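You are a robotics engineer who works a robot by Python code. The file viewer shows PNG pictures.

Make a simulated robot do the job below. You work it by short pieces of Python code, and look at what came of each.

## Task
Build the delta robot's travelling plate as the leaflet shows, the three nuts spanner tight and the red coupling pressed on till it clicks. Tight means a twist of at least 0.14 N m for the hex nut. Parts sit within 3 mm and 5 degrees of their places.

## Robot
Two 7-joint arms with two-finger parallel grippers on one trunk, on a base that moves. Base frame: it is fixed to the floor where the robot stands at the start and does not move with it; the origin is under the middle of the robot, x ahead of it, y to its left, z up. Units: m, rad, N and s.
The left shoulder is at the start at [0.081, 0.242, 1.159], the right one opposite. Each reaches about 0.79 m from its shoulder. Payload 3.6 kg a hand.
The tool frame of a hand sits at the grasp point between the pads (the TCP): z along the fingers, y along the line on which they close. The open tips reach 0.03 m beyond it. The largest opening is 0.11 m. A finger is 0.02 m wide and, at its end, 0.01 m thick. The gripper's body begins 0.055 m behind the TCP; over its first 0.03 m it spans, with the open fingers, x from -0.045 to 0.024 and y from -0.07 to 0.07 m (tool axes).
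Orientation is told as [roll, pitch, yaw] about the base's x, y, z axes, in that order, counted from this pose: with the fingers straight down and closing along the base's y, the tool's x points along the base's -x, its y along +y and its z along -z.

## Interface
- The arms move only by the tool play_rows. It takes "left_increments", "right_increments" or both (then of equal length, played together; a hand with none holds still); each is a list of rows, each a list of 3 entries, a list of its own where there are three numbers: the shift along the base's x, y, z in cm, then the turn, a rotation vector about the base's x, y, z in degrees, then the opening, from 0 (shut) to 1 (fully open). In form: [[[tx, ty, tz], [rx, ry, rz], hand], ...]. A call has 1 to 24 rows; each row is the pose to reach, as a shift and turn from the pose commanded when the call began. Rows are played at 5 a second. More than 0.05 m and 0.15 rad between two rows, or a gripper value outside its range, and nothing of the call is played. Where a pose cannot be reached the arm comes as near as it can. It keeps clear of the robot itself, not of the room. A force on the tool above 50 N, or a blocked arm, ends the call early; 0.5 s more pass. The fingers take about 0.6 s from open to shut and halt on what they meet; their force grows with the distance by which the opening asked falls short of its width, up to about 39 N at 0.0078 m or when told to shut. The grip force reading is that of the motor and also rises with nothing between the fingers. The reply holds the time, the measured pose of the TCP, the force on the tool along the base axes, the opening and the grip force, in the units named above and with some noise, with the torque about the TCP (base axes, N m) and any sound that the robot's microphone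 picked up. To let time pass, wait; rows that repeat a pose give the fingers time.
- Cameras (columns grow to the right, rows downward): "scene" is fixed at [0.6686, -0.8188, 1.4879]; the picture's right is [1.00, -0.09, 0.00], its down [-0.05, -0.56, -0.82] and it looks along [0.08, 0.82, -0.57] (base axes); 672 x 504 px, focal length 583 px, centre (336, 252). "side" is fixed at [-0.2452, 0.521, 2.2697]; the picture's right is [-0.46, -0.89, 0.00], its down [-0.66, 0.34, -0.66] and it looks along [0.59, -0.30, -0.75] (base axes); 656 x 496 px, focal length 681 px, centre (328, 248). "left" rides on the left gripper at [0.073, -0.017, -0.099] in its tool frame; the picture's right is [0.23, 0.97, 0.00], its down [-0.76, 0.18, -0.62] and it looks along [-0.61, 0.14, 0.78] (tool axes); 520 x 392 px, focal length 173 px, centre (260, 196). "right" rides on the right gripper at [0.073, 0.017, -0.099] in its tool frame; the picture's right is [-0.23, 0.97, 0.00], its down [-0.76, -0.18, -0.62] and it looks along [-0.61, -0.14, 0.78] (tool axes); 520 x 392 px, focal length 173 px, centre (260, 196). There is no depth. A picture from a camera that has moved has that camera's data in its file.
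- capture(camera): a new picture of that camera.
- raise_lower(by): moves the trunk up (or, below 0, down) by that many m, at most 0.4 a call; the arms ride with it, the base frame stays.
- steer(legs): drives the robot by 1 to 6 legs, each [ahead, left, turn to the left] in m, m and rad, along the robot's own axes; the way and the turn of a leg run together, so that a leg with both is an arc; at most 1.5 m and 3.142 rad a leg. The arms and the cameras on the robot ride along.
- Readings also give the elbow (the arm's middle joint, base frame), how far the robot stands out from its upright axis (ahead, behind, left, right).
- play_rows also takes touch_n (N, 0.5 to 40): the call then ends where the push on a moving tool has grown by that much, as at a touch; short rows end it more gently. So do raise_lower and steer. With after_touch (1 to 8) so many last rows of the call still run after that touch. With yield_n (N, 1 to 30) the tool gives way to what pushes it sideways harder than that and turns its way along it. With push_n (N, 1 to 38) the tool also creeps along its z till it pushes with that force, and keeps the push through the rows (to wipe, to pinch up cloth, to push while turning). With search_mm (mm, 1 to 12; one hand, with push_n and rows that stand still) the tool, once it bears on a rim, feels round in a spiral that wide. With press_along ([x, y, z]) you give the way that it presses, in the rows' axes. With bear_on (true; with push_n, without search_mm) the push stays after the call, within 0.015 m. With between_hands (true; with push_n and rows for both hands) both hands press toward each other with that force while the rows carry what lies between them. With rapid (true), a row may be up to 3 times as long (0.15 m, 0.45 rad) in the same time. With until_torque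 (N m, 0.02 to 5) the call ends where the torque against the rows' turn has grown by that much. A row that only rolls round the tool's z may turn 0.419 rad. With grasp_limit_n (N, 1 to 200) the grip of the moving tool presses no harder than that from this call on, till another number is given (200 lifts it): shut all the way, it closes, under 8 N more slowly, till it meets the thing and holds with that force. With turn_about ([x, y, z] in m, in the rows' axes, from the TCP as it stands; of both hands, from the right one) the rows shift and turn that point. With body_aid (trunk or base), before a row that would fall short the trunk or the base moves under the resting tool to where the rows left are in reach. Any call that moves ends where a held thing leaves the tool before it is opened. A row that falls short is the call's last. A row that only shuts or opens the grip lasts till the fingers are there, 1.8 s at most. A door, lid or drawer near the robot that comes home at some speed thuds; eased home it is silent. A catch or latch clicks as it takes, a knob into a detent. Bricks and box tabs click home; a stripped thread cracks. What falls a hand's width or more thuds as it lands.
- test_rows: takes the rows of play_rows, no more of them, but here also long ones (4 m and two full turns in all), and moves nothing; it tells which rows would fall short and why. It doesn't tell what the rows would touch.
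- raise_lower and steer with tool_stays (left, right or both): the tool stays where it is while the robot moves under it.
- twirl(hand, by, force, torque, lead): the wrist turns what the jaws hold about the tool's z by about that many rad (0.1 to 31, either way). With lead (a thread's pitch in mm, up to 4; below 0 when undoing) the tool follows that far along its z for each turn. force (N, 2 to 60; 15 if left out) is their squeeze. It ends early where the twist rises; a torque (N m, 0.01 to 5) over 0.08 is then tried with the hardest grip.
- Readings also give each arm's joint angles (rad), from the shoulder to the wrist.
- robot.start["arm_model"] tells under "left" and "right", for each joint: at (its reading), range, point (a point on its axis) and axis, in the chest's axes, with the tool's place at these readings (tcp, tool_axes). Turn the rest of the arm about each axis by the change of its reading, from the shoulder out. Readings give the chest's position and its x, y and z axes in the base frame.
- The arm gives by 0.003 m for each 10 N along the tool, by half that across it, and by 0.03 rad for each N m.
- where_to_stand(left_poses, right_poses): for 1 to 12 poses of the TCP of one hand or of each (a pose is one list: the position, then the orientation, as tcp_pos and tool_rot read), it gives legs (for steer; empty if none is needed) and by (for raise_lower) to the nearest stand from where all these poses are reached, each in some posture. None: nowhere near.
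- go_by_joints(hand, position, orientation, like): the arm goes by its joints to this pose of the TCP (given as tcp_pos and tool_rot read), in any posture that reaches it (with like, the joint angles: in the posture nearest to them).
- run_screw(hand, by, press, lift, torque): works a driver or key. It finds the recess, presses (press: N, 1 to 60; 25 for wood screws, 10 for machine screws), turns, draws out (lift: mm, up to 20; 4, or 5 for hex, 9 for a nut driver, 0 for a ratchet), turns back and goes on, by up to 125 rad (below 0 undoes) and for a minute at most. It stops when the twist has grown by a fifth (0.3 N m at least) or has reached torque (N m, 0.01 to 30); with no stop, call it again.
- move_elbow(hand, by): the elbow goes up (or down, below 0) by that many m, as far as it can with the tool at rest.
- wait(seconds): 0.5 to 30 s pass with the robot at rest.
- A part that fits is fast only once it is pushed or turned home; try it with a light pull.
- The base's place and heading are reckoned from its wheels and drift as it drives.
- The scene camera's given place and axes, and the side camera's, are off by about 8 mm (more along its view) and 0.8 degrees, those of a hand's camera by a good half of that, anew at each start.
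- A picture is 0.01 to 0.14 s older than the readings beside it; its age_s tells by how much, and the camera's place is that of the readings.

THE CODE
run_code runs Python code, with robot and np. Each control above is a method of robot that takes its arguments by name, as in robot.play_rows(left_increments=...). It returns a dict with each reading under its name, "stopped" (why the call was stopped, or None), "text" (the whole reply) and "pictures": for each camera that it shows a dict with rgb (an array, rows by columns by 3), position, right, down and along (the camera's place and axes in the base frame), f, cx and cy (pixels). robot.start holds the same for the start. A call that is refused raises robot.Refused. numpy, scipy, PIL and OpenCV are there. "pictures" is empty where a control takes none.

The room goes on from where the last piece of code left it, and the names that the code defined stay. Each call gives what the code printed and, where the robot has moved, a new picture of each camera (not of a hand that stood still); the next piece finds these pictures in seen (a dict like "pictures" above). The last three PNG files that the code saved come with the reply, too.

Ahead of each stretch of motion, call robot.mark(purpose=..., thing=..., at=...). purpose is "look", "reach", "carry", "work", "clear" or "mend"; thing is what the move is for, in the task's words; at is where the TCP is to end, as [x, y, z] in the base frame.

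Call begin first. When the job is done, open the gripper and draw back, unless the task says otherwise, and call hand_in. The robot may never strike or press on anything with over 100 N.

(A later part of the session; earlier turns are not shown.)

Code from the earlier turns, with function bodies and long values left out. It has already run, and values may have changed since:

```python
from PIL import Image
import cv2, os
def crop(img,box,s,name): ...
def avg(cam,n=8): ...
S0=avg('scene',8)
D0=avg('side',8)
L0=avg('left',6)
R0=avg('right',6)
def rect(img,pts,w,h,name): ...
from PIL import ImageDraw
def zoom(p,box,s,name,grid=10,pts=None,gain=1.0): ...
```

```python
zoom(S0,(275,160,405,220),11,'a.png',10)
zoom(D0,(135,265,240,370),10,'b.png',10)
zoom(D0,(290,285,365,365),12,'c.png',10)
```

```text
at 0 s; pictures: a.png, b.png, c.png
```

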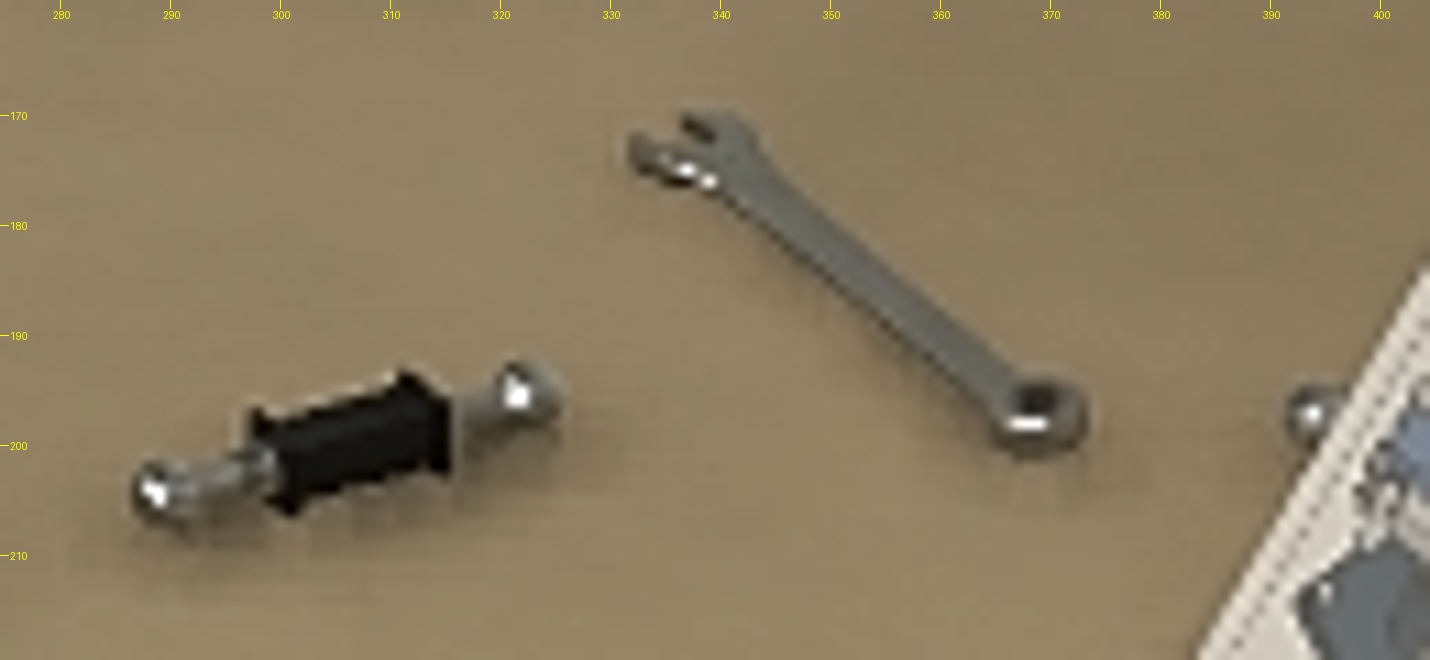

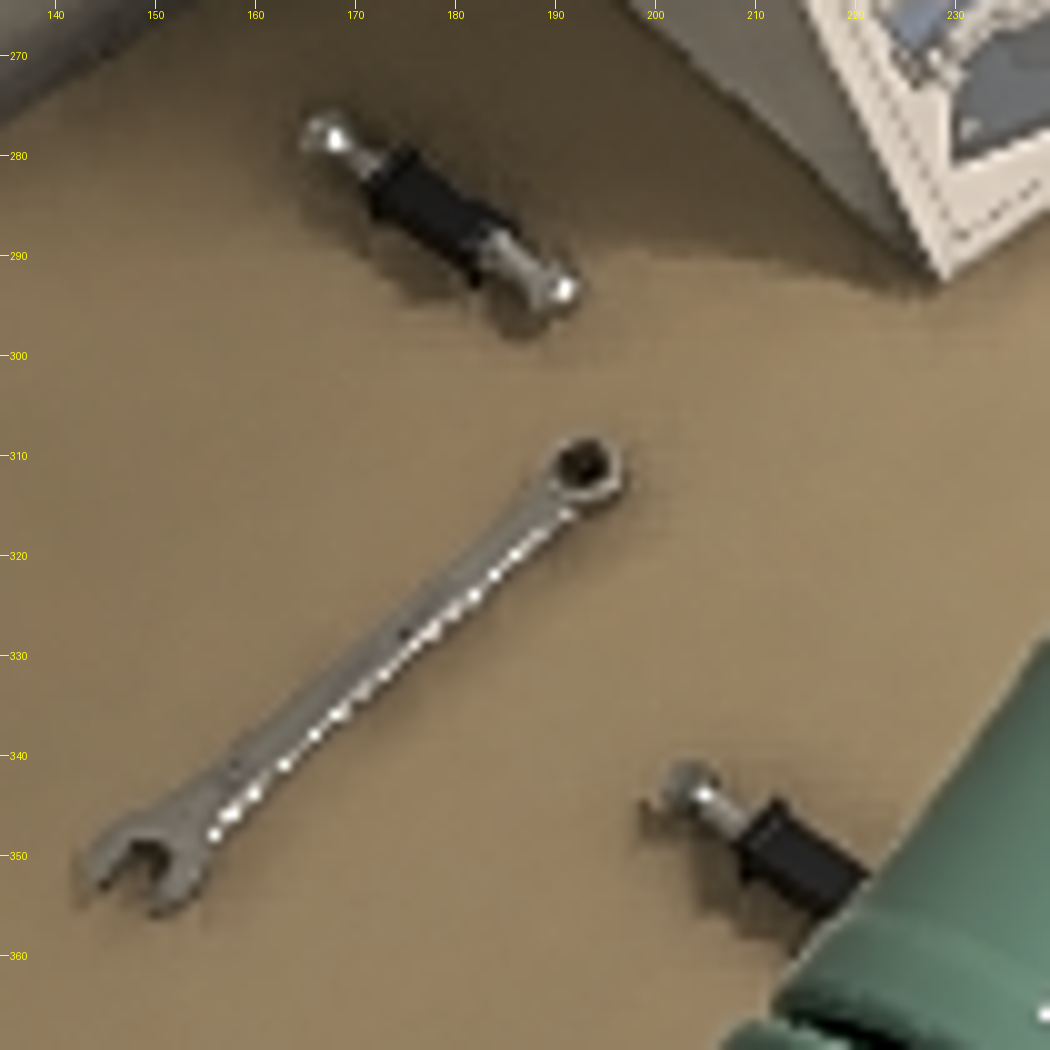

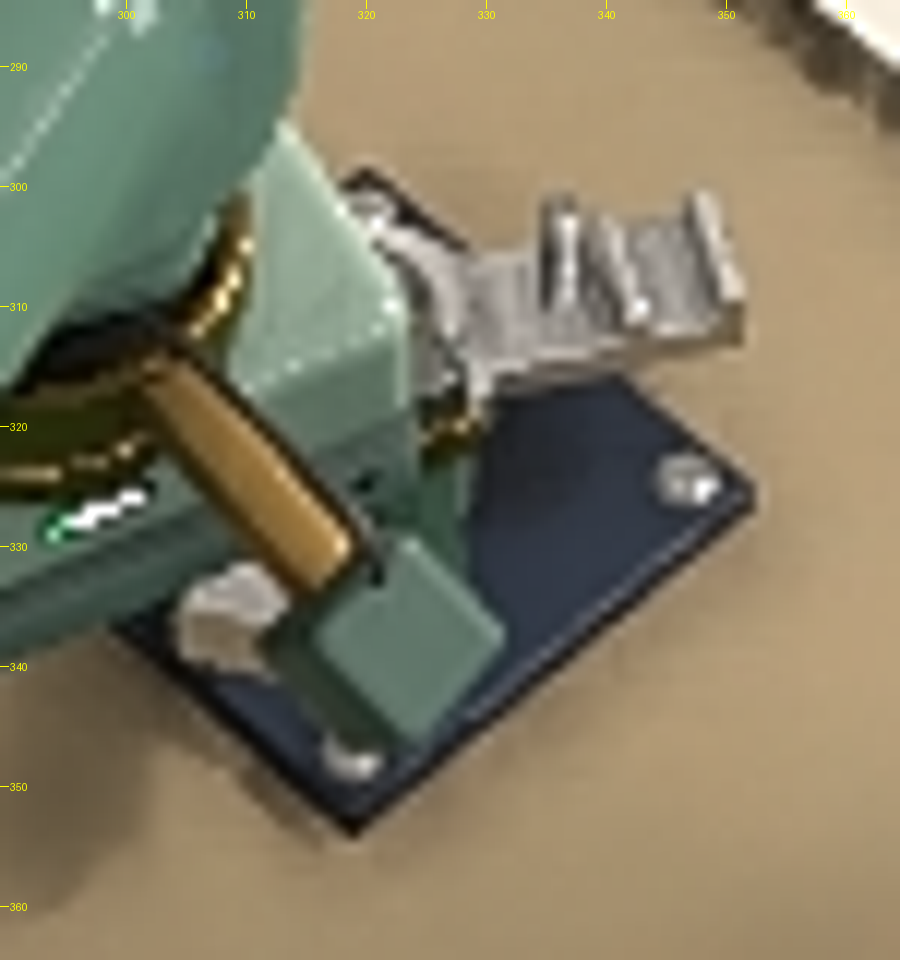

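```python
from scipy.spatial.transform import Rotation as Rot
from scipy.optimize import least_squares
np.set_printoptions(precision=4,suppress=True,linewidth=160)
views={'S0':('scene',S0),'D0':('side',D0),'L0':('left',L0),'R0':('right',R0)}
CAMS=['scene','side','left','right']
corr={c:np.zeros(6) for c in CAMS}   # in camera axes: shift, rotvec
def camRt(cam,p,c=None):
    c=corr[cam] if c is None else c
    R=np.array([p['right'],p['down'],p['along']]).T
    U,_,Vt=np.linalg.svd(R); R=U@Vt
    return R@Rot.from_rotvec(c[3:]).as_matrix(), np.array(p['position'])+R@c[:3]
def proj(v,X,c=None):
    cam,p=views[v] if isinstance(v,str) else v
    R,t=camRt(cam,p,c); q=(np.asarray(X)-t)@R
    return np.stack([p['f']*q[...,0]/q[...,2]+p['cx']-.5,p['f']*q[...,1]/q[...,2]+p['cy']-.5],-1)
def ray(v,uv):
    cam,p=views[v] if isinstance(v,str) else v
    R,t=camRt(cam,p); d=R@np.array([(uv[0]+.5-p['cx'])/p['f'],(uv[1]+.5-p['cy'])/p['f'],1]); return t,d/np.linalg.norm(d)
def onz(v,uv,z):
    t,d=ray(v,uv); return t+d*(z-t[2])/d[2]
def tri(ob):
    A=np.zeros((3,3));b=np.zeros(3)
    for v,uv in ob.items():
        t,d=ray(v,uv); M=np.eye(3)-np.outer(d,d); A+=M;b+=M@t
    return np.linalg.solve(A,b)
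obs={
'T1':{'S0':(260.2,332.1),'D0':(392,311),'R0':(288.8,157.7),'L0':(112.2,142.6)},
'T2':{'S0':(391.2,298.5),'D0':(326.4,261),'R0':(316.8,212.4)},
'T3':{'S0':(504.6,448.1),'D0':(408.3,200.1),'L0':(58.6,216.4)},
'nA':{'S0':(289.8,342.8),'D0':(393.3,292),'R0':(278.8,175.7),'L0':(101.1,158.2)},
'nB':{'S0':(327.5,325.9),'D0':(369.4,280.6),'R0':(293.9,190.4),'L0':(121.9,179.7)},
'nC':{'S0':(436.2,388.7),'D0':(389.4,226),'R0':(257.7,228.2),'L0':(84.4,208.2)},
'h1':{'S0':(318.8,369.8),'D0':(406.3,271),'R0':(260.2,192.2),'L0':(78.4,167.3)},
'h2':{'S0':(365.1,358.2),'D0':(386.8,255.5),'R0':(270.6,207.1),'L0':(95.3,189.7)},
'h3':{'S0':(356.9,394.4),'D0':(412.8,251.4),'R0':(248.2,206.6),'L0':(65.3,179.3)},
'bhub':{'S0':(346.9,368.4),'D0':(402,256.6)},
'shaft':{'S0':(379.2,289.8),'D0':(352.5,243.9),'R0':(301.7,223.5)},
'coup':{'S0':(452.2,421.4),'D0':(414.4,209.9),'L0':(48.2,209.1)},
'bear':{'S0':(389.5,452.7),'R0':(221.9,217.7),'L0':(28.8,181.1)},
'pR1':{'S0':(522.6,381.8),'D0':(363.3,199.8)},
'pR2':{'S0':(562.8,423.8),'D0':(382.6,185.5),'L0':(80.8,234.4)},
'J0':{'S0':(270.7,286.6),'D0':(346.8,324.5),'L0':(162.4,158.6)},
'J1':{'S0':(256.6,258.4),'D0':(318.8,347.4),'R0':(374.4,135.7)},
'J3':{'S0':(321.4,274.9),'D0':(319.9,302)},
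'pM1':{'S0':(289,204.1),'R0':(457.7,143.1),'L0':(269.7,190.4)},
'pM2':{'S0':(322.3,195.3),'R0':(459.7,165.1),'L0':(274.8,209.3),'D0':(203.7,343.1)},
'pF1':{'S0':(394.1,197),'D0':(190.1,293.2),'R0':(428.2,208.8)},
'pF2':{'D0':(167.3,277.9),'R0':(431.9,222.2)},
'ring':{'S0':(368.9,196.1),'D0':(192.9,311),'R0':(438.6,194.2)},
}
PT={}
def ba(extra=None,verbose=True):
    names=list(obs); x0=np.concatenate([corr[c] for c in CAMS]+[tri(obs[n]) for n in names])
    def f(x):
        C={c:x[6*i:6*i+6] for i,c in enumerate(CAMS)}; X=dict(zip(names,x[24:].reshape(-1,3))); r=[]
        for c in CAMS:
            s=(0.005,0.008) if c in('scene','side') else (0.003,0.005)
            r+=list(C[c][:3]/s[0])+list(C[c][3:]/s[1])
        for n in names:
            for v,uv in obs[n].items(): r+=list((proj(v,X[n],C[views[v][0]])-uv)/0.4)
        if extra: r+=list(extra(X,C))
        return np.array(r)
    s=least_squares(f,x0,loss='soft_l1',x_scale=0.001)
    for i,c in enumerate(CAMS): corr[c]=s.x[6*i:6*i+6]
    PT.update(zip(names,s.x[24:].reshape(-1,3)))
    if verbose:
        for c in CAMS: print(c,corr[c][:3]*1000,np.degrees(corr[c][3:]))
        for n in names: print(n,PT[n],{v:np.round(proj(v,PT[n])-uv,1).tolist() for v,uv in obs[n].items()})
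    return s
def ex(X,C):
    r=[]
    for g in (['T1','T2','T3'],['nA','nB','nC'],['h1','h2','h3'],['J0','J1','J3'],['pR1','pR2','pM1','pM2','pF1','pF2']):
        z=np.array([X[n][2] for n in g]); r+=list((z-z.mean())/0.0005)
    return r
s=ba(ex)
```

```text
scene [-2.2114 -1.9818 -7.2927] [ 0.5532 -0.6188 -0.3553]
side [ 0.0212  0.4425 -0.0626] [0.0699 0.0314 0.0301]
left [-2.0335 -0.0368 -0.8897] [ 0.192  -0.1838  0.0482]
right [ 5.8532 -0.8511  2.3142] [-0.1485 -0.1249 -0.2406]
T1 [ 0.6011 -0.1013  0.8552] {'S0': [-0.1, 0.1], 'D0': [-0.8, 0.1], 'R0': [0.2, -0.0], 'L0': [-0.8, 0.2]}
T2 [ 0.8278 -0.0318  0.8552] {'S0': [-0.0, -0.0], 'D0': [0.1, -0.2], 'R0': [0.1, -0.1]}
T3 [ 0.9253 -0.3542  0.8554] {'S0': [0.1, 0.0], 'D0': [-0.1, 0.2], 'L0': [0.0, -0.2]}
nA [ 0.649  -0.136   0.8599] {'S0': [0.0, 0.2], 'D0': [-0.0, -0.1], 'R0': [0.4, 0.0], 'L0': [0.0, -0.3]}
nB [ 0.7111 -0.1001  0.8597] {'S0': [-0.1, -0.0], 'D0': [0.1, -0.2], 'R0': [-0.1, -0.2], 'L0': [0.2, 0.1]}
nC [ 0.8581 -0.2489  0.8596] {'S0': [0.0, -0.1], 'D0': [-0.0, -0.1], 'R0': [0.0, -0.1], 'L0': [-0.2, -0.2]}
h1 [ 0.6912 -0.2018  0.8637] {'S0': [0.0, 0.0], 'D0': [0.0, -0.0], 'R0': [-0.0, -0.4], 'L0': [0.0, 0.2]}
h2 [ 0.7627 -0.1831  0.8637] {'S0': [-0.1, -0.0], 'D0': [-0.1, -0.0], 'R0': [-0.2, 0.4], 'L0': [0.0, -0.2]}
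h3 [ 0.7423 -0.2541  0.8636] {'S0': [0.0, -0.0], 'D0': [-0.1, 0.1], 'R0': [-0.1, -0.0], 'L0': [-0.1, 0.0]}
bhub [ 0.7321 -0.2127  0.8743] {'S0': [0.1, -0.1], 'D0': [0.1, 0.1]}
shaft [ 0.7951 -0.0935  0.9238] {'S0': [0.1, -0.0], 'D0': [0.3, 0.3], 'R0': [0.2, 0.2]}
coup [ 0.8582 -0.3302  0.8856] {'S0': [0.0, 0.0], 'D0': [0.0, 0.2], 'L0': [-0.0, 0.3]}
bear [ 0.7723 -0.3565  0.8655] {'S0': [-0.2, 0.1], 'R0': [0.0, 0.2], 'L0': [0.1, 0.4]}
pR1 [ 0.9903 -0.2401  0.8533] {'S0': [0.0, -0.3], 'D0': [0.4, -0.2]}
pR2 [ 1.0179 -0.3206  0.8536] {'S0': [-0.0, 0.0], 'D0': [-0.1, -0.2], 'L0': [0.0, -0.3]}
J0 [0.617  0.0193 0.8554] {'S0': [-0.0, 0.1], 'D0': [0.1, -0.2], 'L0': [0.4, -0.2]}
J1 [0.5886 0.113  0.855 ] {'S0': [-0.1, -0.2], 'D0': [0.0, -0.2], 'R0': [-0.1, 0.0]}
J3 [0.7104 0.0479 0.8553] {'S0': [0.1, -0.0], 'D0': [0.1, 0.2]}
pM1 [0.6555 0.3239 0.8537] {'S0': [0.5, -0.1], 'R0': [-0.2, -0.4], 'L0': [0.1, -0.2]}
pM2 [0.7306 0.3603 0.8534] {'S0': [-0.4, -0.2], 'R0': [-0.2, 0.2], 'L0': [-0.3, 0.4], 'D0': [-0.1, 0.3]}
pF1 [0.8944 0.3364 0.8536] {'S0': [0.1, 0.1], 'D0': [0.0, -0.0], 'R0': [0.1, -0.2]}
pF2 [0.9713 0.3733 0.8536] {'D0': [-0.1, 0.1], 'R0': [-0.1, -0.1]}
ring [0.8379 0.3495 0.851 ] {'S0': [-0.1, 0.3], 'D0': [0.0, 0.1], 'R0': [0.2, 0.6]}
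at 0 s; pictures: none, as the robot has not moved
```

```python
for uv in [(157,169),(205,330),(257,500)]: print('edge',onz('S0',uv,0.847))
for uv in [(245,495),(400,385),(470,310)]: print('edge side',onz('D0',uv,0.847))
jc=(PT['J1']+PT['J3'])/2; print('jig centre',jc)
for z in (0.895,0.90,0.905,0.91): print(z,onz('S0',(287,240),z))
for z in (0.92,0.925,0.93,0.935):
    q=np.array([onz('S0',uv,z) for uv in [(269.2,222),(308.3,225),(280.5,243)]]); c=q.mean(0)
    print(z,c,np.linalg.norm(q-c,axis=1),np.degrees(np.arctan2((q-c)[:,1],(q-c)[:,0])))
q=np.array([PT[n] for n in('h1','h2','h3')]);c=q.mean(0);print('blue',c,np.linalg.norm(q-c,axis=1),np.degrees(np.arctan2((q-c)[:,1],(q-c)[:,0])))
for a,b in(('pR1','pR2'),('pM1','pM2'),('pF1','pF2')):
    d=PT[b]-PT[a];print(a,(PT[a]+PT[b])/2,np.linalg.norm(d),np.degrees(np.arctan2(d[1],d[0])))
print('open end',onz('D0',(149,351),0.851),onz('S0',(336,172),0.851))
for n,o in {'leafTL':{'S0':(457,94),'D0':(179,192)},'leafTR':{'S0':(610,185),'D0':(305,119)},'leafBR':{'S0':(495,347),'D0':(342,214)},'leafBL':{'S0':(383,220),'D0':(229,293)}}.items(): print(n,tri(o))
for uv in [(371,387),(404,443.5),(444,396),(319.5,404.5)]: print('peg',onz('S0',uv,0.866))
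Rp=[[0.772,-0.356,0.89,0,0,0.3],[1.004,-0.28,0.88,0,0,0.33],[0.732,-0.213,0.9,0,0,0.3],[0.65,0.08,0.93,0,0,0.3],[0.65,0.08,1.05,0,0,0.3],[0.858,-0.33,0.89,0,0,0.3],[0.649,-0.136,0.89,0,0,0.3]]
Lp=[[0.693,0.342,0.88,0,0,0.45],[0.933,0.355,0.88,0,0,0.45],[0.82,0.41,0.88,0,0,0.3],[0.65,0.08,0.93,0,0,0.3],[0.6,0.15,0.95,0,0,0.3]]
print(robot.where_to_stand(left_poses=Lp,right_poses=Rp))
```

```text
edge [0.3256 0.5439 0.847 ]
edge [ 0.5091 -0.0791  0.847 ]
edge [ 0.6043 -0.3969  0.847 ]
edge side [0.3357 0.4161 0.847 ]
edge side [ 0.4105 -0.0121  0.847 ]
edge side [ 0.5153 -0.2873  0.847 ]
jig centre [0.6495 0.0805 0.8551]
0.895 [0.6493 0.1108 0.895 ]
0.9 [0.6494 0.103  0.9   ]
0.905 [0.6496 0.0952 0.905 ]
0.91 [0.6497 0.0874 0.91  ]
0.92 [0.6487 0.1073 0.92  ] [0.0442 0.0443 0.0458] [ 135.7685   17.9812 -103.2122]
0.925 [0.6488 0.0991 0.925 ] [0.0439 0.0439 0.0454] [ 135.7685   17.9812 -103.2122]
0.93 [0.649 0.091 0.93 ] [0.0435 0.0436 0.045 ] [ 135.7685   17.9812 -103.2122]
0.935 [0.6491 0.0829 0.935 ] [0.0431 0.0432 0.0446] [ 135.7685   17.9812 -103.2122]
blue [ 0.7321 -0.213   0.8637] [0.0424 0.0428 0.0423] [164.6805  44.2704 -75.9767]
pR1 [ 1.0041 -0.2803  0.8534] 0.08514029697036882 -71.1033342703597
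pM1 [0.693  0.3421 0.8536] 0.08340798831463833 25.835779680923753
pF1 [0.9328 0.3548 0.8536] 0.08521525059049487 25.6204520340714
open end [0.7728 0.4867 0.851 ] [0.773  0.4813 0.851 ]
leafTL [0.9985 0.287  1.1083]
leafTR [ 1.1161 -0.1149  1.1082]
leafBR [ 0.9747 -0.1582  0.8461]
leafBL [0.854  0.2447 0.8482]
peg [ 0.7637 -0.2441  0.866 ]
peg [ 0.7934 -0.3443  0.866 ]
peg [ 0.864  -0.2693  0.866 ]
peg [ 0.6882 -0.2703  0.866 ]
{'stopped': None, 'text': 'legs: None\nby: None', 'legs': None, 'by': None, 'pictures': {}}
at 0 s; pictures: scene, side
```

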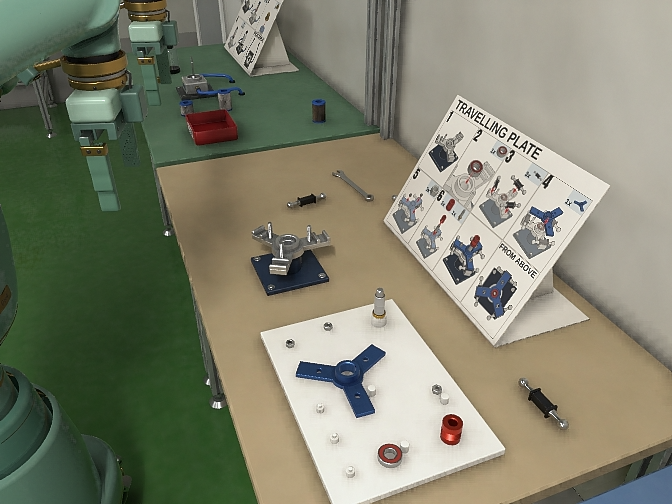

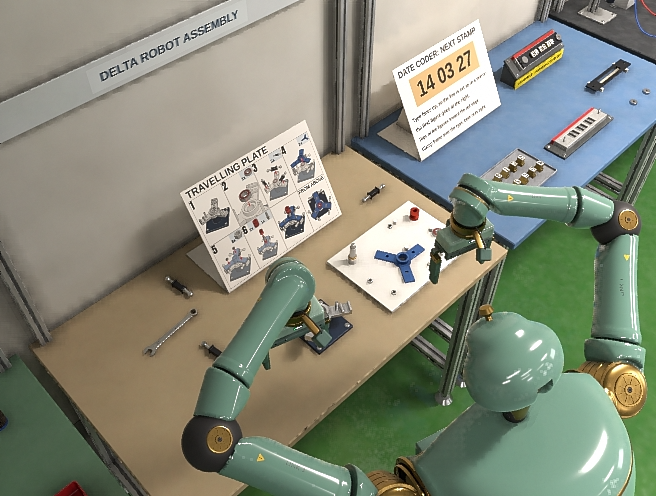

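```python
def wts(L=None,R=None):
    k={}
    if L: k['left_poses']=L
    if R: k['right_poses']=R
    return robot.where_to_stand(**k)['text'].replace('\n',' ')
for p in Rp: print('R',p,wts(R=[p]))
for p in Lp: print('L',p,wts(L=[p]))
print(wts(R=Rp)); print(wts(L=Lp))
print(wts(R=[Rp[i] for i in (0,2,3,4,5,6)]))
print(wts(R=[Rp[i] for i in (0,2,3,4,5,6)],L=[Lp[0],Lp[3]]))
print(robot.start['text'])
```

```text
R [0.772, -0.356, 0.89, 0, 0, 0.3] legs: [[0.225, -0.075, 0.0]] by: 0.0
R [1.004, -0.28, 0.88, 0, 0, 0.33] legs: [[0.375, -0.075, 0.0], [0.0, 0.0, 0.524]] by: 0.0
R [0.732, -0.213, 0.9, 0, 0, 0.3] legs: [[0.15, 0.0, 0.0]] by: -0.1
R [0.65, 0.08, 0.93, 0, 0, 0.3] legs: [[0.15, 0.15, 0.0]] by: 0.0
R [0.65, 0.08, 1.05, 0, 0, 0.3] legs: [[0.15, 0.15, 0.0]] by: 0.0
R [0.858, -0.33, 0.89, 0, 0, 0.3] legs: [[0.3, -0.075, 0.0]] by: 0.0
R [0.649, -0.136, 0.89, 0, 0, 0.3] legs: [[0.075, 0.0, 0.0]] by: -0.1
L [0.693, 0.342, 0.88, 0, 0, 0.45] legs: [[0.15, 0.0, 0.0]] by: 0.0
L [0.933, 0.355, 0.88, 0, 0, 0.45] legs: [[0.375, -0.075, 0.0], [0.0, 0.0, -0.262]] by: 0.0
L [0.82, 0.41, 0.88, 0, 0, 0.3] legs: [[0.3, 0.0, 0.0]] by: 0.0
L [0.65, 0.08, 0.93, 0, 0, 0.3] legs: [[0.15, 0.0, 0.0]] by: 0.0
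L [0.6, 0.15, 0.95, 0, 0, 0.3] legs: [[0.075, 0.0, 0.0]] by: 0.0
legs: [[0.3, -0.15, 0.0], [0.0, 0.0, 0.524]] by: 0.0
legs: [[0.3, 0.15, 0.0], [0.0, 0.0, -0.262]] by: 0.0
legs: [[0.3, -0.075, 0.0]] by: 0.0
legs: [[0.3, -0.075, 0.0]] by: 0.0
time_s: 0.0
left_tcp_pos: [0.4291, 0.243, 1.1764]
left_tool_rot: [0.001, 0.0, 0.003]
left_contact_force: [0.0, 0.4, 0.0]
left_ft_torque: [-0.02, 0.01, 0.01]
left_finger_gap: 0.11
left_finger_force: 0.2
left_joint angles: [2.491, 0.866, -1.843, 1.866, 2.861, -2.152, 1.726]
left_elbow: [0.2511, 0.4614, 1.3045]
right_tcp_pos: [0.4475, -0.1528, 1.1893]
right_tool_rot: [0.0, -0.001, -0.001]
right_contact_force: [0.0, -0.2, 0.0]
right_ft_torque: [0.03, -0.02, 0.03]
right_finger_gap: 0.1101
right_finger_force: 0.0
right_joint angles: [2.398, 0.606, -1.724, 1.717, -1.74, 2.129, -2.763]
right_elbow: [0.2987, -0.3929, 1.3228]
trunk travel left (down, up): [-0.276, 0.488]
robot x, y, heading: [-0.0014, -0.0001, 0.006]
stands out: [0.503, 0.283, 0.533, 0.463]
chest position: [0.0611, 0.0007, 1.1627]
chest axes: [[0.9853, 0.0, -0.1707], [0.0, 1.0, 0.0], [0.1707, 0.0, 0.9853]]
at 0 s; pictures: scene, side
```

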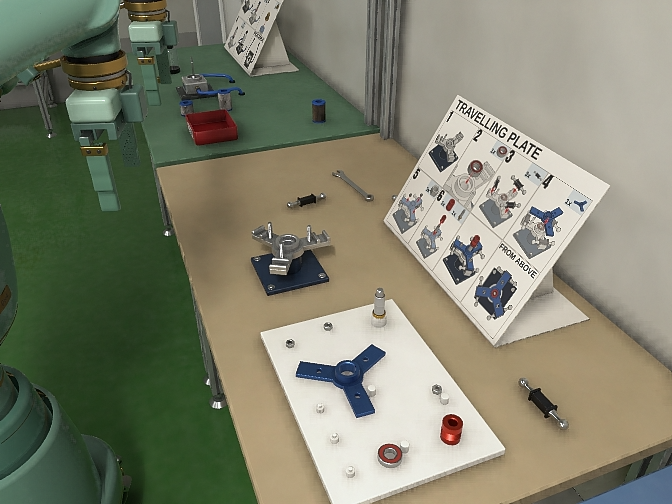

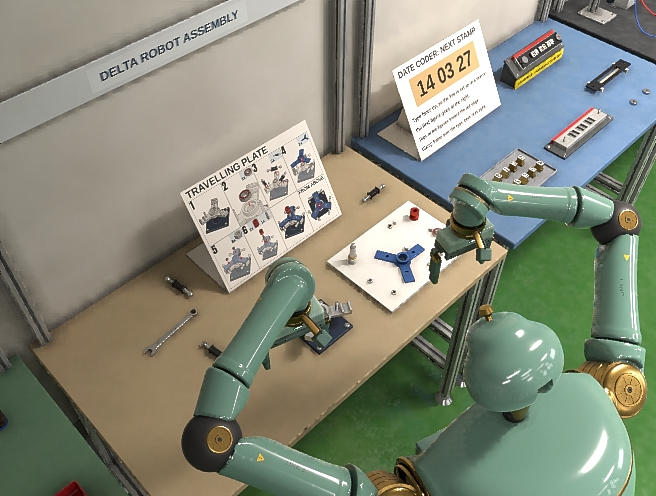

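```python
def ony(v,uv,y):
    t,d=ray(v,uv); return t+d*(y-t[1])/d[1]
for uv in [(3,220),(17,290),(10,335),(28,380),(55,415),(85,450),(128,480)]: print(uv,ony('S0',uv,0.0))
print('legs',onz('S0',(217,404),0),onz('S0',(165,232),0),onz('D0',(443,400),0))
print('R',onz('R0',(226,123),0),onz('R0',(213,129),0),onz('R0',(385,22),0),onz('R0',(250,8),0.1),onz('L0',(250,12),0.1))
print('L',onz('L0',(148,93),0),onz('L0',(310,79),0),onz('L0',(326,76),0))
zoom(S0,(0,180,280,504),3.5,'a.png',20,gain=1.4)
zoom(D0,(330,260,656,496),4,'b.png',20,gain=1.4)
zoom(R0,(0,0,520,300),2.8,'c.png',20,gain=1.2)
```

```text
(3, 220) [0.2113 0.     1.0266]
(17, 290) [ 0.192  -0.      0.8899]
(10, 335) [0.1508 0.     0.7915]
(28, 380) [0.1495 0.     0.6782]
(55, 415) [0.1728 0.     0.5778]
(85, 450) [0.2046 0.     0.4657]
(128, 480) [0.2714 0.     0.3548]
legs [0.3812 0.5229 0.    ] [0.0375 1.6279 0.    ] [ 0.6736 -0.4384  0.    ]
R [ 0.6802 -0.4501  0.    ] [ 0.6989 -0.5568  0.    ] [0.3826 0.5417 0.    ] [ 0.1901 -0.138   0.1   ] [0.1993 0.1394 0.1   ]
L [ 0.686  -0.4363  0.    ] [0.3833 0.5454 0.    ] [0.3473 0.6341 0.    ]
at 0 s; pictures: a.png, b.png, c.png
```

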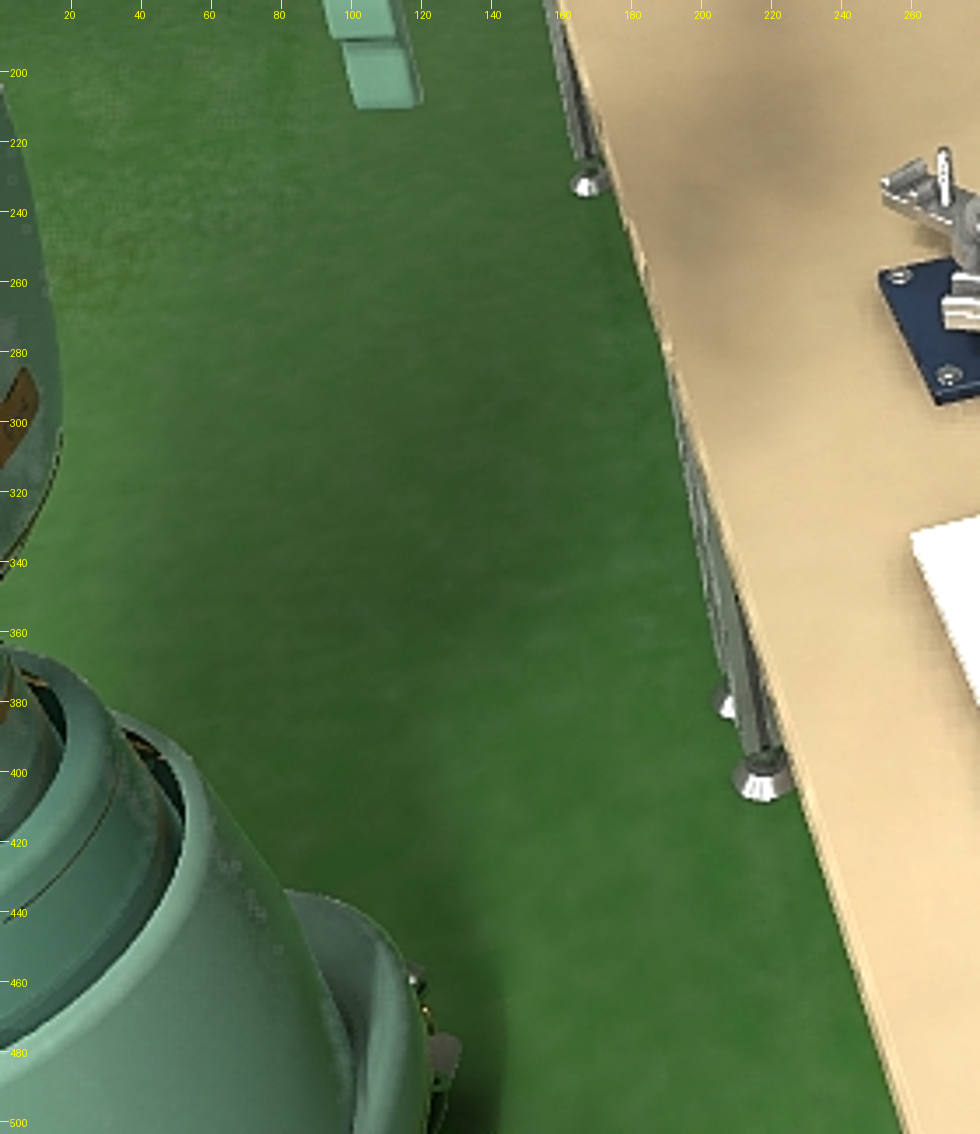

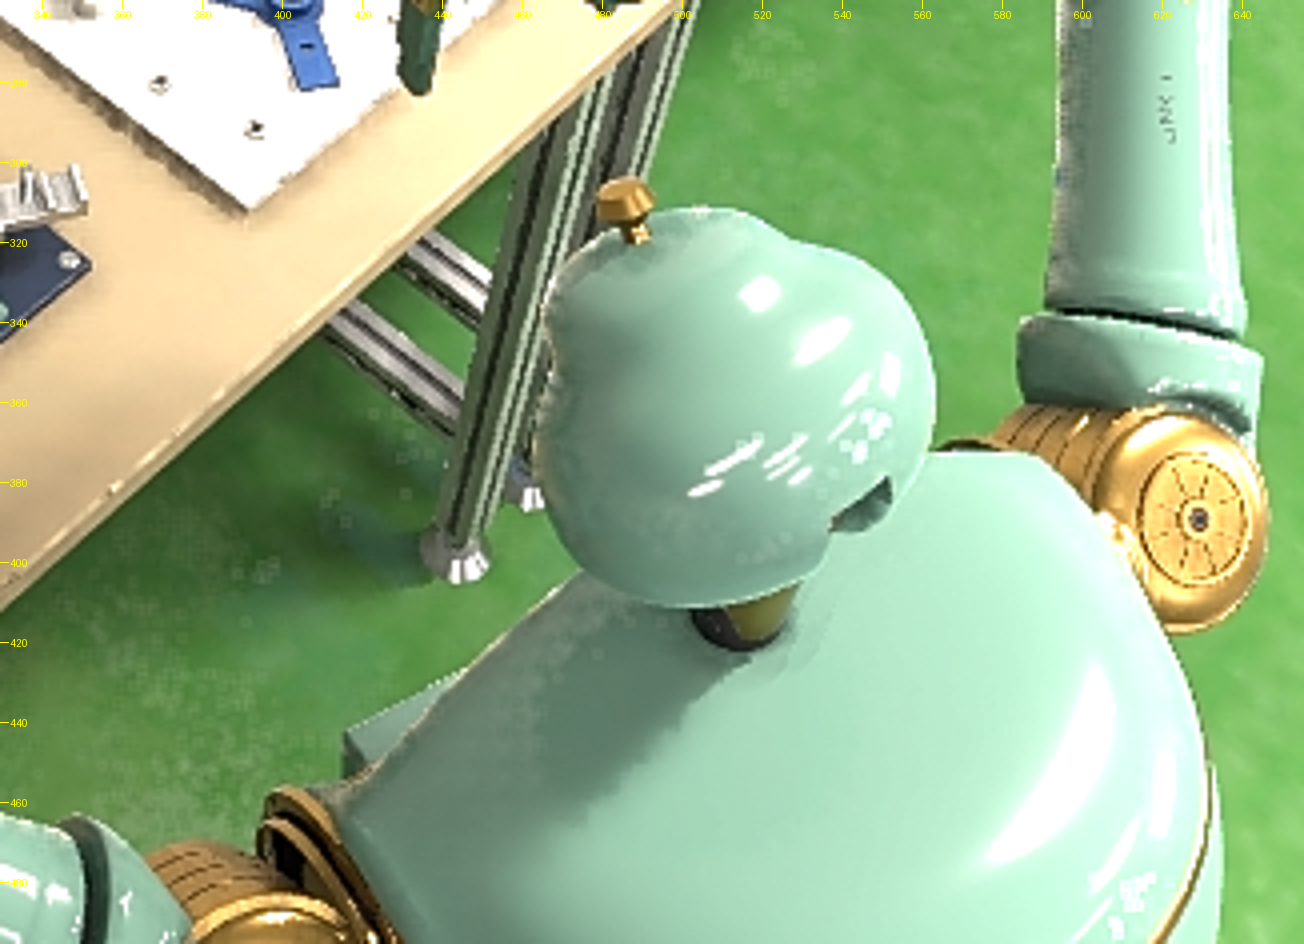

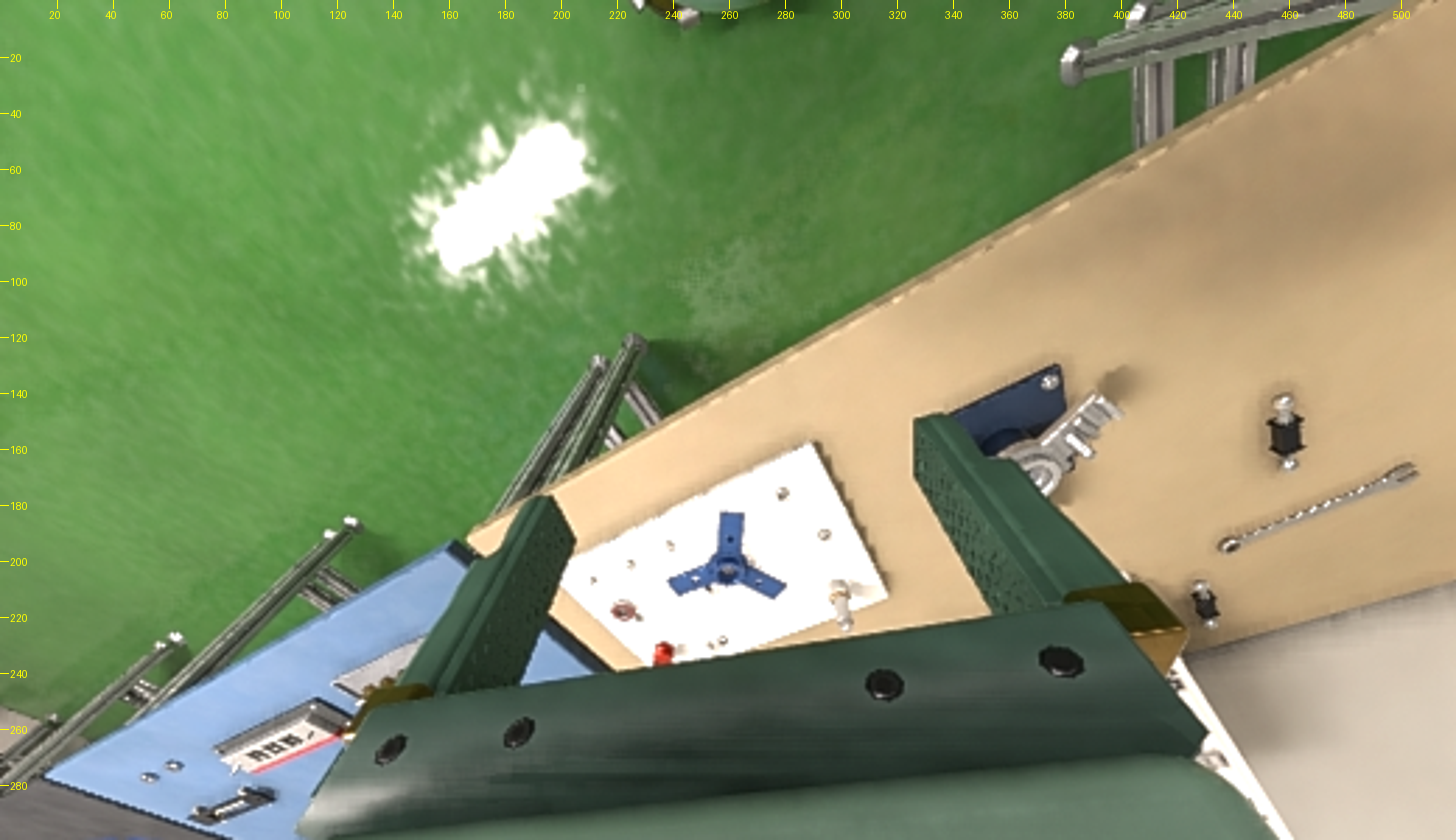

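```python
AM=robot.start['arm_model']
R0m=np.diag([-1.,1,-1])
def Rtool(rpy): return Rot.from_euler('xyz',rpy).as_matrix()@R0m
def rpy_of(R): return Rot.from_matrix(R@R0m.T).as_euler('xyz')
def Rz(deg): return Rot.from_euler('z',deg,degrees=True).as_matrix()
def fk(h,q,full=False):
    m=AM[h]; R=np.eye(3); t=np.zeros(3); pts=[]; axs=[]
    for i in range(7):
        a=np.array(m['axis'][i]); a=a/np.linalg.norm(a); p=np.array(m['point'][i])
        pts.append(R@p+t); axs.append(R@a)
        Ri=Rot.from_rotvec(a*(q[i]-m['at'][i])).as_matrix()
        t=t+R@(p-Ri@p); R=R@Ri
    P=R@np.array(m['tcp'])+t; Q=R@np.array(m['tool_axes']).T
    return (P,Q,np.array(pts),np.array(axs)) if full else (P,Q)
st=robot.start
Cp=np.array(st['chest position']);Ca=np.array(st['chest axes']).T
for h in('left','right'):
    P,Q=fk(h,st[h+'_joint angles']); print(Cp+Ca@P,rpy_of(Ca@Q))
def ik(h,P,Q,q0,chest,w=0.02):
    cp,ca=chest; Pc=ca.T@(np.array(P)-cp); Qc=ca.T@Q
    lo,hi=np.array(AM[h]['range']).T; q=np.clip(np.array(q0,float),lo+.01,hi-.01)
    for it in range(80):
        p,r,pts,axs=fk(h,q,True)
        e=np.concatenate([Pc-p,0.2*Rot.from_matrix(Qc@r.T).as_rotvec()])
        if np.linalg.norm(e)<2e-4: break
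        J=np.vstack([np.cross(axs,p-pts).T,0.2*axs.T])
        free=np.ones(7,bool)
        for k in range(3):
            Jf=J*free; dq=Jf.T@np.linalg.solve(Jf@Jf.T+w*w*np.eye(6),e)
            bad=((q+dq<lo)&(dq<0)|(q+dq>hi)&(dq>0))&free
            if not bad.any(): break
            free&=~bad
        dq*=min(1,0.3/np.abs(dq).max()) if np.abs(dq).max()>0 else 1
        q=np.clip(q+dq,lo,hi)
    return q,np.linalg.norm(e)
def chest_at(x,y,hd):
    R=Rz(hd); return np.array([x,y,0])+R@np.array([0.0625,0,1.1627]),R@Ca
def uv2xy(u,v): return (Rz(16.8)@np.array([u,v,0]))[:2]
for h in ('left','right'):
    q=np.array(AM[h]['at']); 
    for e in (0.035,0.3,0.6,1.0):
        q[3]=e; p,r,pts,axs=fk(h,q,True); print(h,e,np.linalg.norm(pts[5]-pts[1]),np.linalg.norm(p-pts[5]))
for (u,v,th) in [(0.26,-0.2,0),(0.27,-0.21,-12),(0.28,-0.22,-15)]:
    x,y=uv2xy(u,v); ch=chest_at(x,y,16.8+th); print('stand',x,y,16.8+th)
    for h,n,P,yaw in [('right','bear',(.772,-.356,.89),0),('right','pinR',(1.004,-.28,.882),19),('right','pinRA',(1.004,-.28,.882),-71),('right','jig',(.65,.08,.94),0),('right','jig',(.65,.08,.94),45),('right','nutA',(.649,-.136,.886),0),
        ('left','pinM',(.693,.342,.882),26),('left','pinF',(.933,.355,.882),26),('left','pinFB',(.933,.355,.882),-64),('left','span',(.805,.417,.878),-64),('left','jig',(.65,.08,.94),0),('left','jig',(.65,.08,.94),-72)]:
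        q,e=ik(h,P,Rz(yaw)@R0m,AM[h]['at'],ch); print('  ',h,n,yaw,np.round(q,2),round(e,4))
```

```text
[0.4274 0.2421 1.1774] [ 0.0006 -0.0004  0.0004]
[ 0.4463 -0.1526  1.1903] [ 0.0006  0.0007 -0.0009]
left 0.035 0.6008820431200728 0.19000023684195755
left 0.3 0.6019565459384174 0.19000023684195766
left 0.6 0.5904646190303929 0.19000023684195766
left 1.0 0.5546380938047092 0.1900002368419576
right 0.035 0.6009338780230188 0.19006467320362302
right 0.3 0.6020100274971463 0.190064673203623
right 0.6 0.5905186415469535 0.19006467320362297
right 1.0 0.5546906137517804 0.190064673203623
stand 0.30670942874723184 -0.11631563230085086 16.8
   right bear 0 [ 1.93  1.39 -2.06  2.18 -2.18  1.55 -2.49] 0.0
   right pinR 19 [ 1.75  0.79 -1.9   1.32 -2.02  1.36 -2.86] 0.048
   right pinRA -71 [ 1.68  0.67 -1.79  0.97 -1.93  1.59 -1.78] 0.0002
   right jig 0 [ 1.83 -0.06 -1.75  1.65 -1.99  1.65 -1.65] 0.0
   right jig 45 [ 1.87 -0.06 -1.79  1.65 -1.93  1.59 -2.42] 0.0
   right nutA 0 [ 1.75  0.6  -1.92  2.36 -2.28  1.58 -1.53] 0.0
   left pinM 26 [ 1.73  1.   -1.83  1.71  1.98 -1.55  1.34] 0.0
   left pinF 26 [ 1.63  0.3  -1.71  0.54  2.04 -1.47  0.84] 0.0492
   left pinFB -64 [ 1.54  0.44 -1.44  0.82  1.77 -1.53 -0.56] 0.0644
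   left span -64 [ 1.49  0.62 -1.35  0.85  1.93 -1.8  -0.64] 0.0
   left jig 0 [ 1.89  0.51 -1.83  2.13  2.06 -1.6   1.79] 0.0
   left jig -72 [ 1.62  0.54 -1.54  2.13  2.1  -1.95  0.68] 0.0001
stand 0.3191729416919972 -0.12299850930672679 4.800000000000001
   right bear 0 [ 1.83  1.02 -1.95  2.06 -2.12  1.52 -2.46] 0.0
   right pinR 19 [ 1.71  0.46 -1.84  1.17 -2.05  1.36 -2.86] 0.059
   right pinRA -71 [ 1.64  0.2  -1.77  0.52 -1.92  1.65 -1.99] 0.0002
   right jig 0 [ 1.84 -0.34 -1.75  1.41 -1.93  1.64 -1.81] 0.0002
   right jig 45 [ 1.88 -0.35 -1.78  1.41 -1.87  1.59 -2.59] 0.0
   right nutA 0 [ 1.75  0.32 -1.88  2.19 -2.2   1.56 -1.63] 0.0
   left pinM 26 [ 1.83  1.41 -1.96  1.93  1.93 -1.53  1.34] 0.0
   left pinF 26 [ 1.6   0.4  -1.66  0.19  2.2  -1.69  0.67] 0.0018
   left pinFB -64 [ 1.57  0.4  -1.35  0.19  1.92 -1.73 -0.88] 0.0018
   left span -64 [ 1.52  1.1  -1.54  1.23  2.03 -1.65 -0.57] 0.0001
   left jig 0 [ 1.94  0.83 -1.9   2.39  2.   -1.61  1.94] 0.0001
   left jig -72 [ 1.6   0.87 -1.54  2.39  2.08 -1.93  0.81] 0.0
stand 0.3316364546367626 -0.12968138631260276 1.8000000000000007
   right bear 0 [ 1.82  0.93 -1.94  2.06 -2.12  1.52 -2.43] 0.0002
   right pinR 19 [ 1.87  0.31 -2.17  1.11 -1.72  1.18 -2.84] 0.058
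   right pinRA -71 [ 1.64  0.11 -1.77  0.49 -1.93  1.65 -1.99] 0.0001
   right jig 0 [ 1.52 -0.25 -1.49  1.56 -2.4   1.92 -1.9 ] 0.0398
   right jig 45 [ 1.62 -0.4  -1.57  1.38 -2.31  1.93 -2.74] 0.0036
   right nutA 0 [ 1.76  0.23 -1.88  2.15 -2.19  1.56 -1.62] 0.0
   left pinM 26 [ 1.92  1.56 -2.04  1.99  1.91 -1.55  1.32] 0.0001
   left pinF 26 [ 1.63  0.71 -1.73  0.66  2.19 -1.63  0.86] 0.0
   left pinFB -64 [ 1.52  0.71 -1.4   0.67  1.99 -1.75 -0.66] 0.0002
   left span -64 [ 1.57  1.24 -1.64  1.33  2.04 -1.59 -0.59] 0.0001
   left jig 0 [ 1.78  0.7  -1.79  1.87  2.49 -1.94  1.73] 0.1136
   left jig -72 [ 1.44  0.7  -1.37  1.87  2.57 -2.36  0.79] 0.1136
at 0 s; pictures: none, as the robot has not moved
```

```python
for i in range(4):
    r=robot.capture(camera='left'); p=r['pictures']['left']; print(list(r.keys()) if i==0 else '',p['position'],p['right'],p['along'])
print(r['text'])
def tool_from_cam(h,p):
    # nominal mount
    Rm,tm=MOUNT[h]; R=np.array([p['right'],p['down'],p['along']]).T; U,_,Vt=np.linalg.svd(R); R=U@Vt
    Q=R@Rm.T; return np.array(p['position'])-Q@tm,Q
MOUNT={}
for h,sg in(('left',-1),('right',1)):
    p=P0=robot.start['pictures'][h]
    Q=Rtool(st[h+'_tool_rot']); R=np.array([p['right'],p['down'],p['along']]).T
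    print(h,Q.T@(p['position']-st[h+'_tcp_pos'])); print((Q.T@R).T)
zoom(R0,(140,130,440,270),5,'a.png',10,gain=1.8)
zoom(L0,(100,130,400,270),5,'b.png',10,gain=1.8)
zoom(S0,(40,0,190,220),5,'c.png',10,gain=1.2)
```

```text
['stopped', 'text', 'taken', 'pictures'] [0.3568 0.2258 1.2755] [-0.2269  0.9739  0.0003] [ 0.6068  0.1415 -0.7821]
 [0.3568 0.2258 1.2755] [-0.2269  0.9739  0.0003] [ 0.6068  0.1415 -0.7821]
 [0.3568 0.2258 1.2755] [-0.2269  0.9739  0.0003] [ 0.6068  0.1415 -0.7821]
 [0.3568 0.2258 1.2755] [-0.2269  0.9739  0.0003] [ 0.6068  0.1415 -0.7821]
taken
left [ 0.0724 -0.0169 -0.0991]
[[ 0.224   0.9746  0.0007]
 [-0.7622  0.1756 -0.623 ]
 [-0.6072  0.1389  0.7822]]
right [ 0.0737  0.0173 -0.0987]
[[-0.2242  0.9745 -0.0001]
 [-0.7626 -0.1755 -0.6226]
 [-0.6068 -0.1395  0.7826]]
at 0 s; pictures: a.png, b.png, c.png
```

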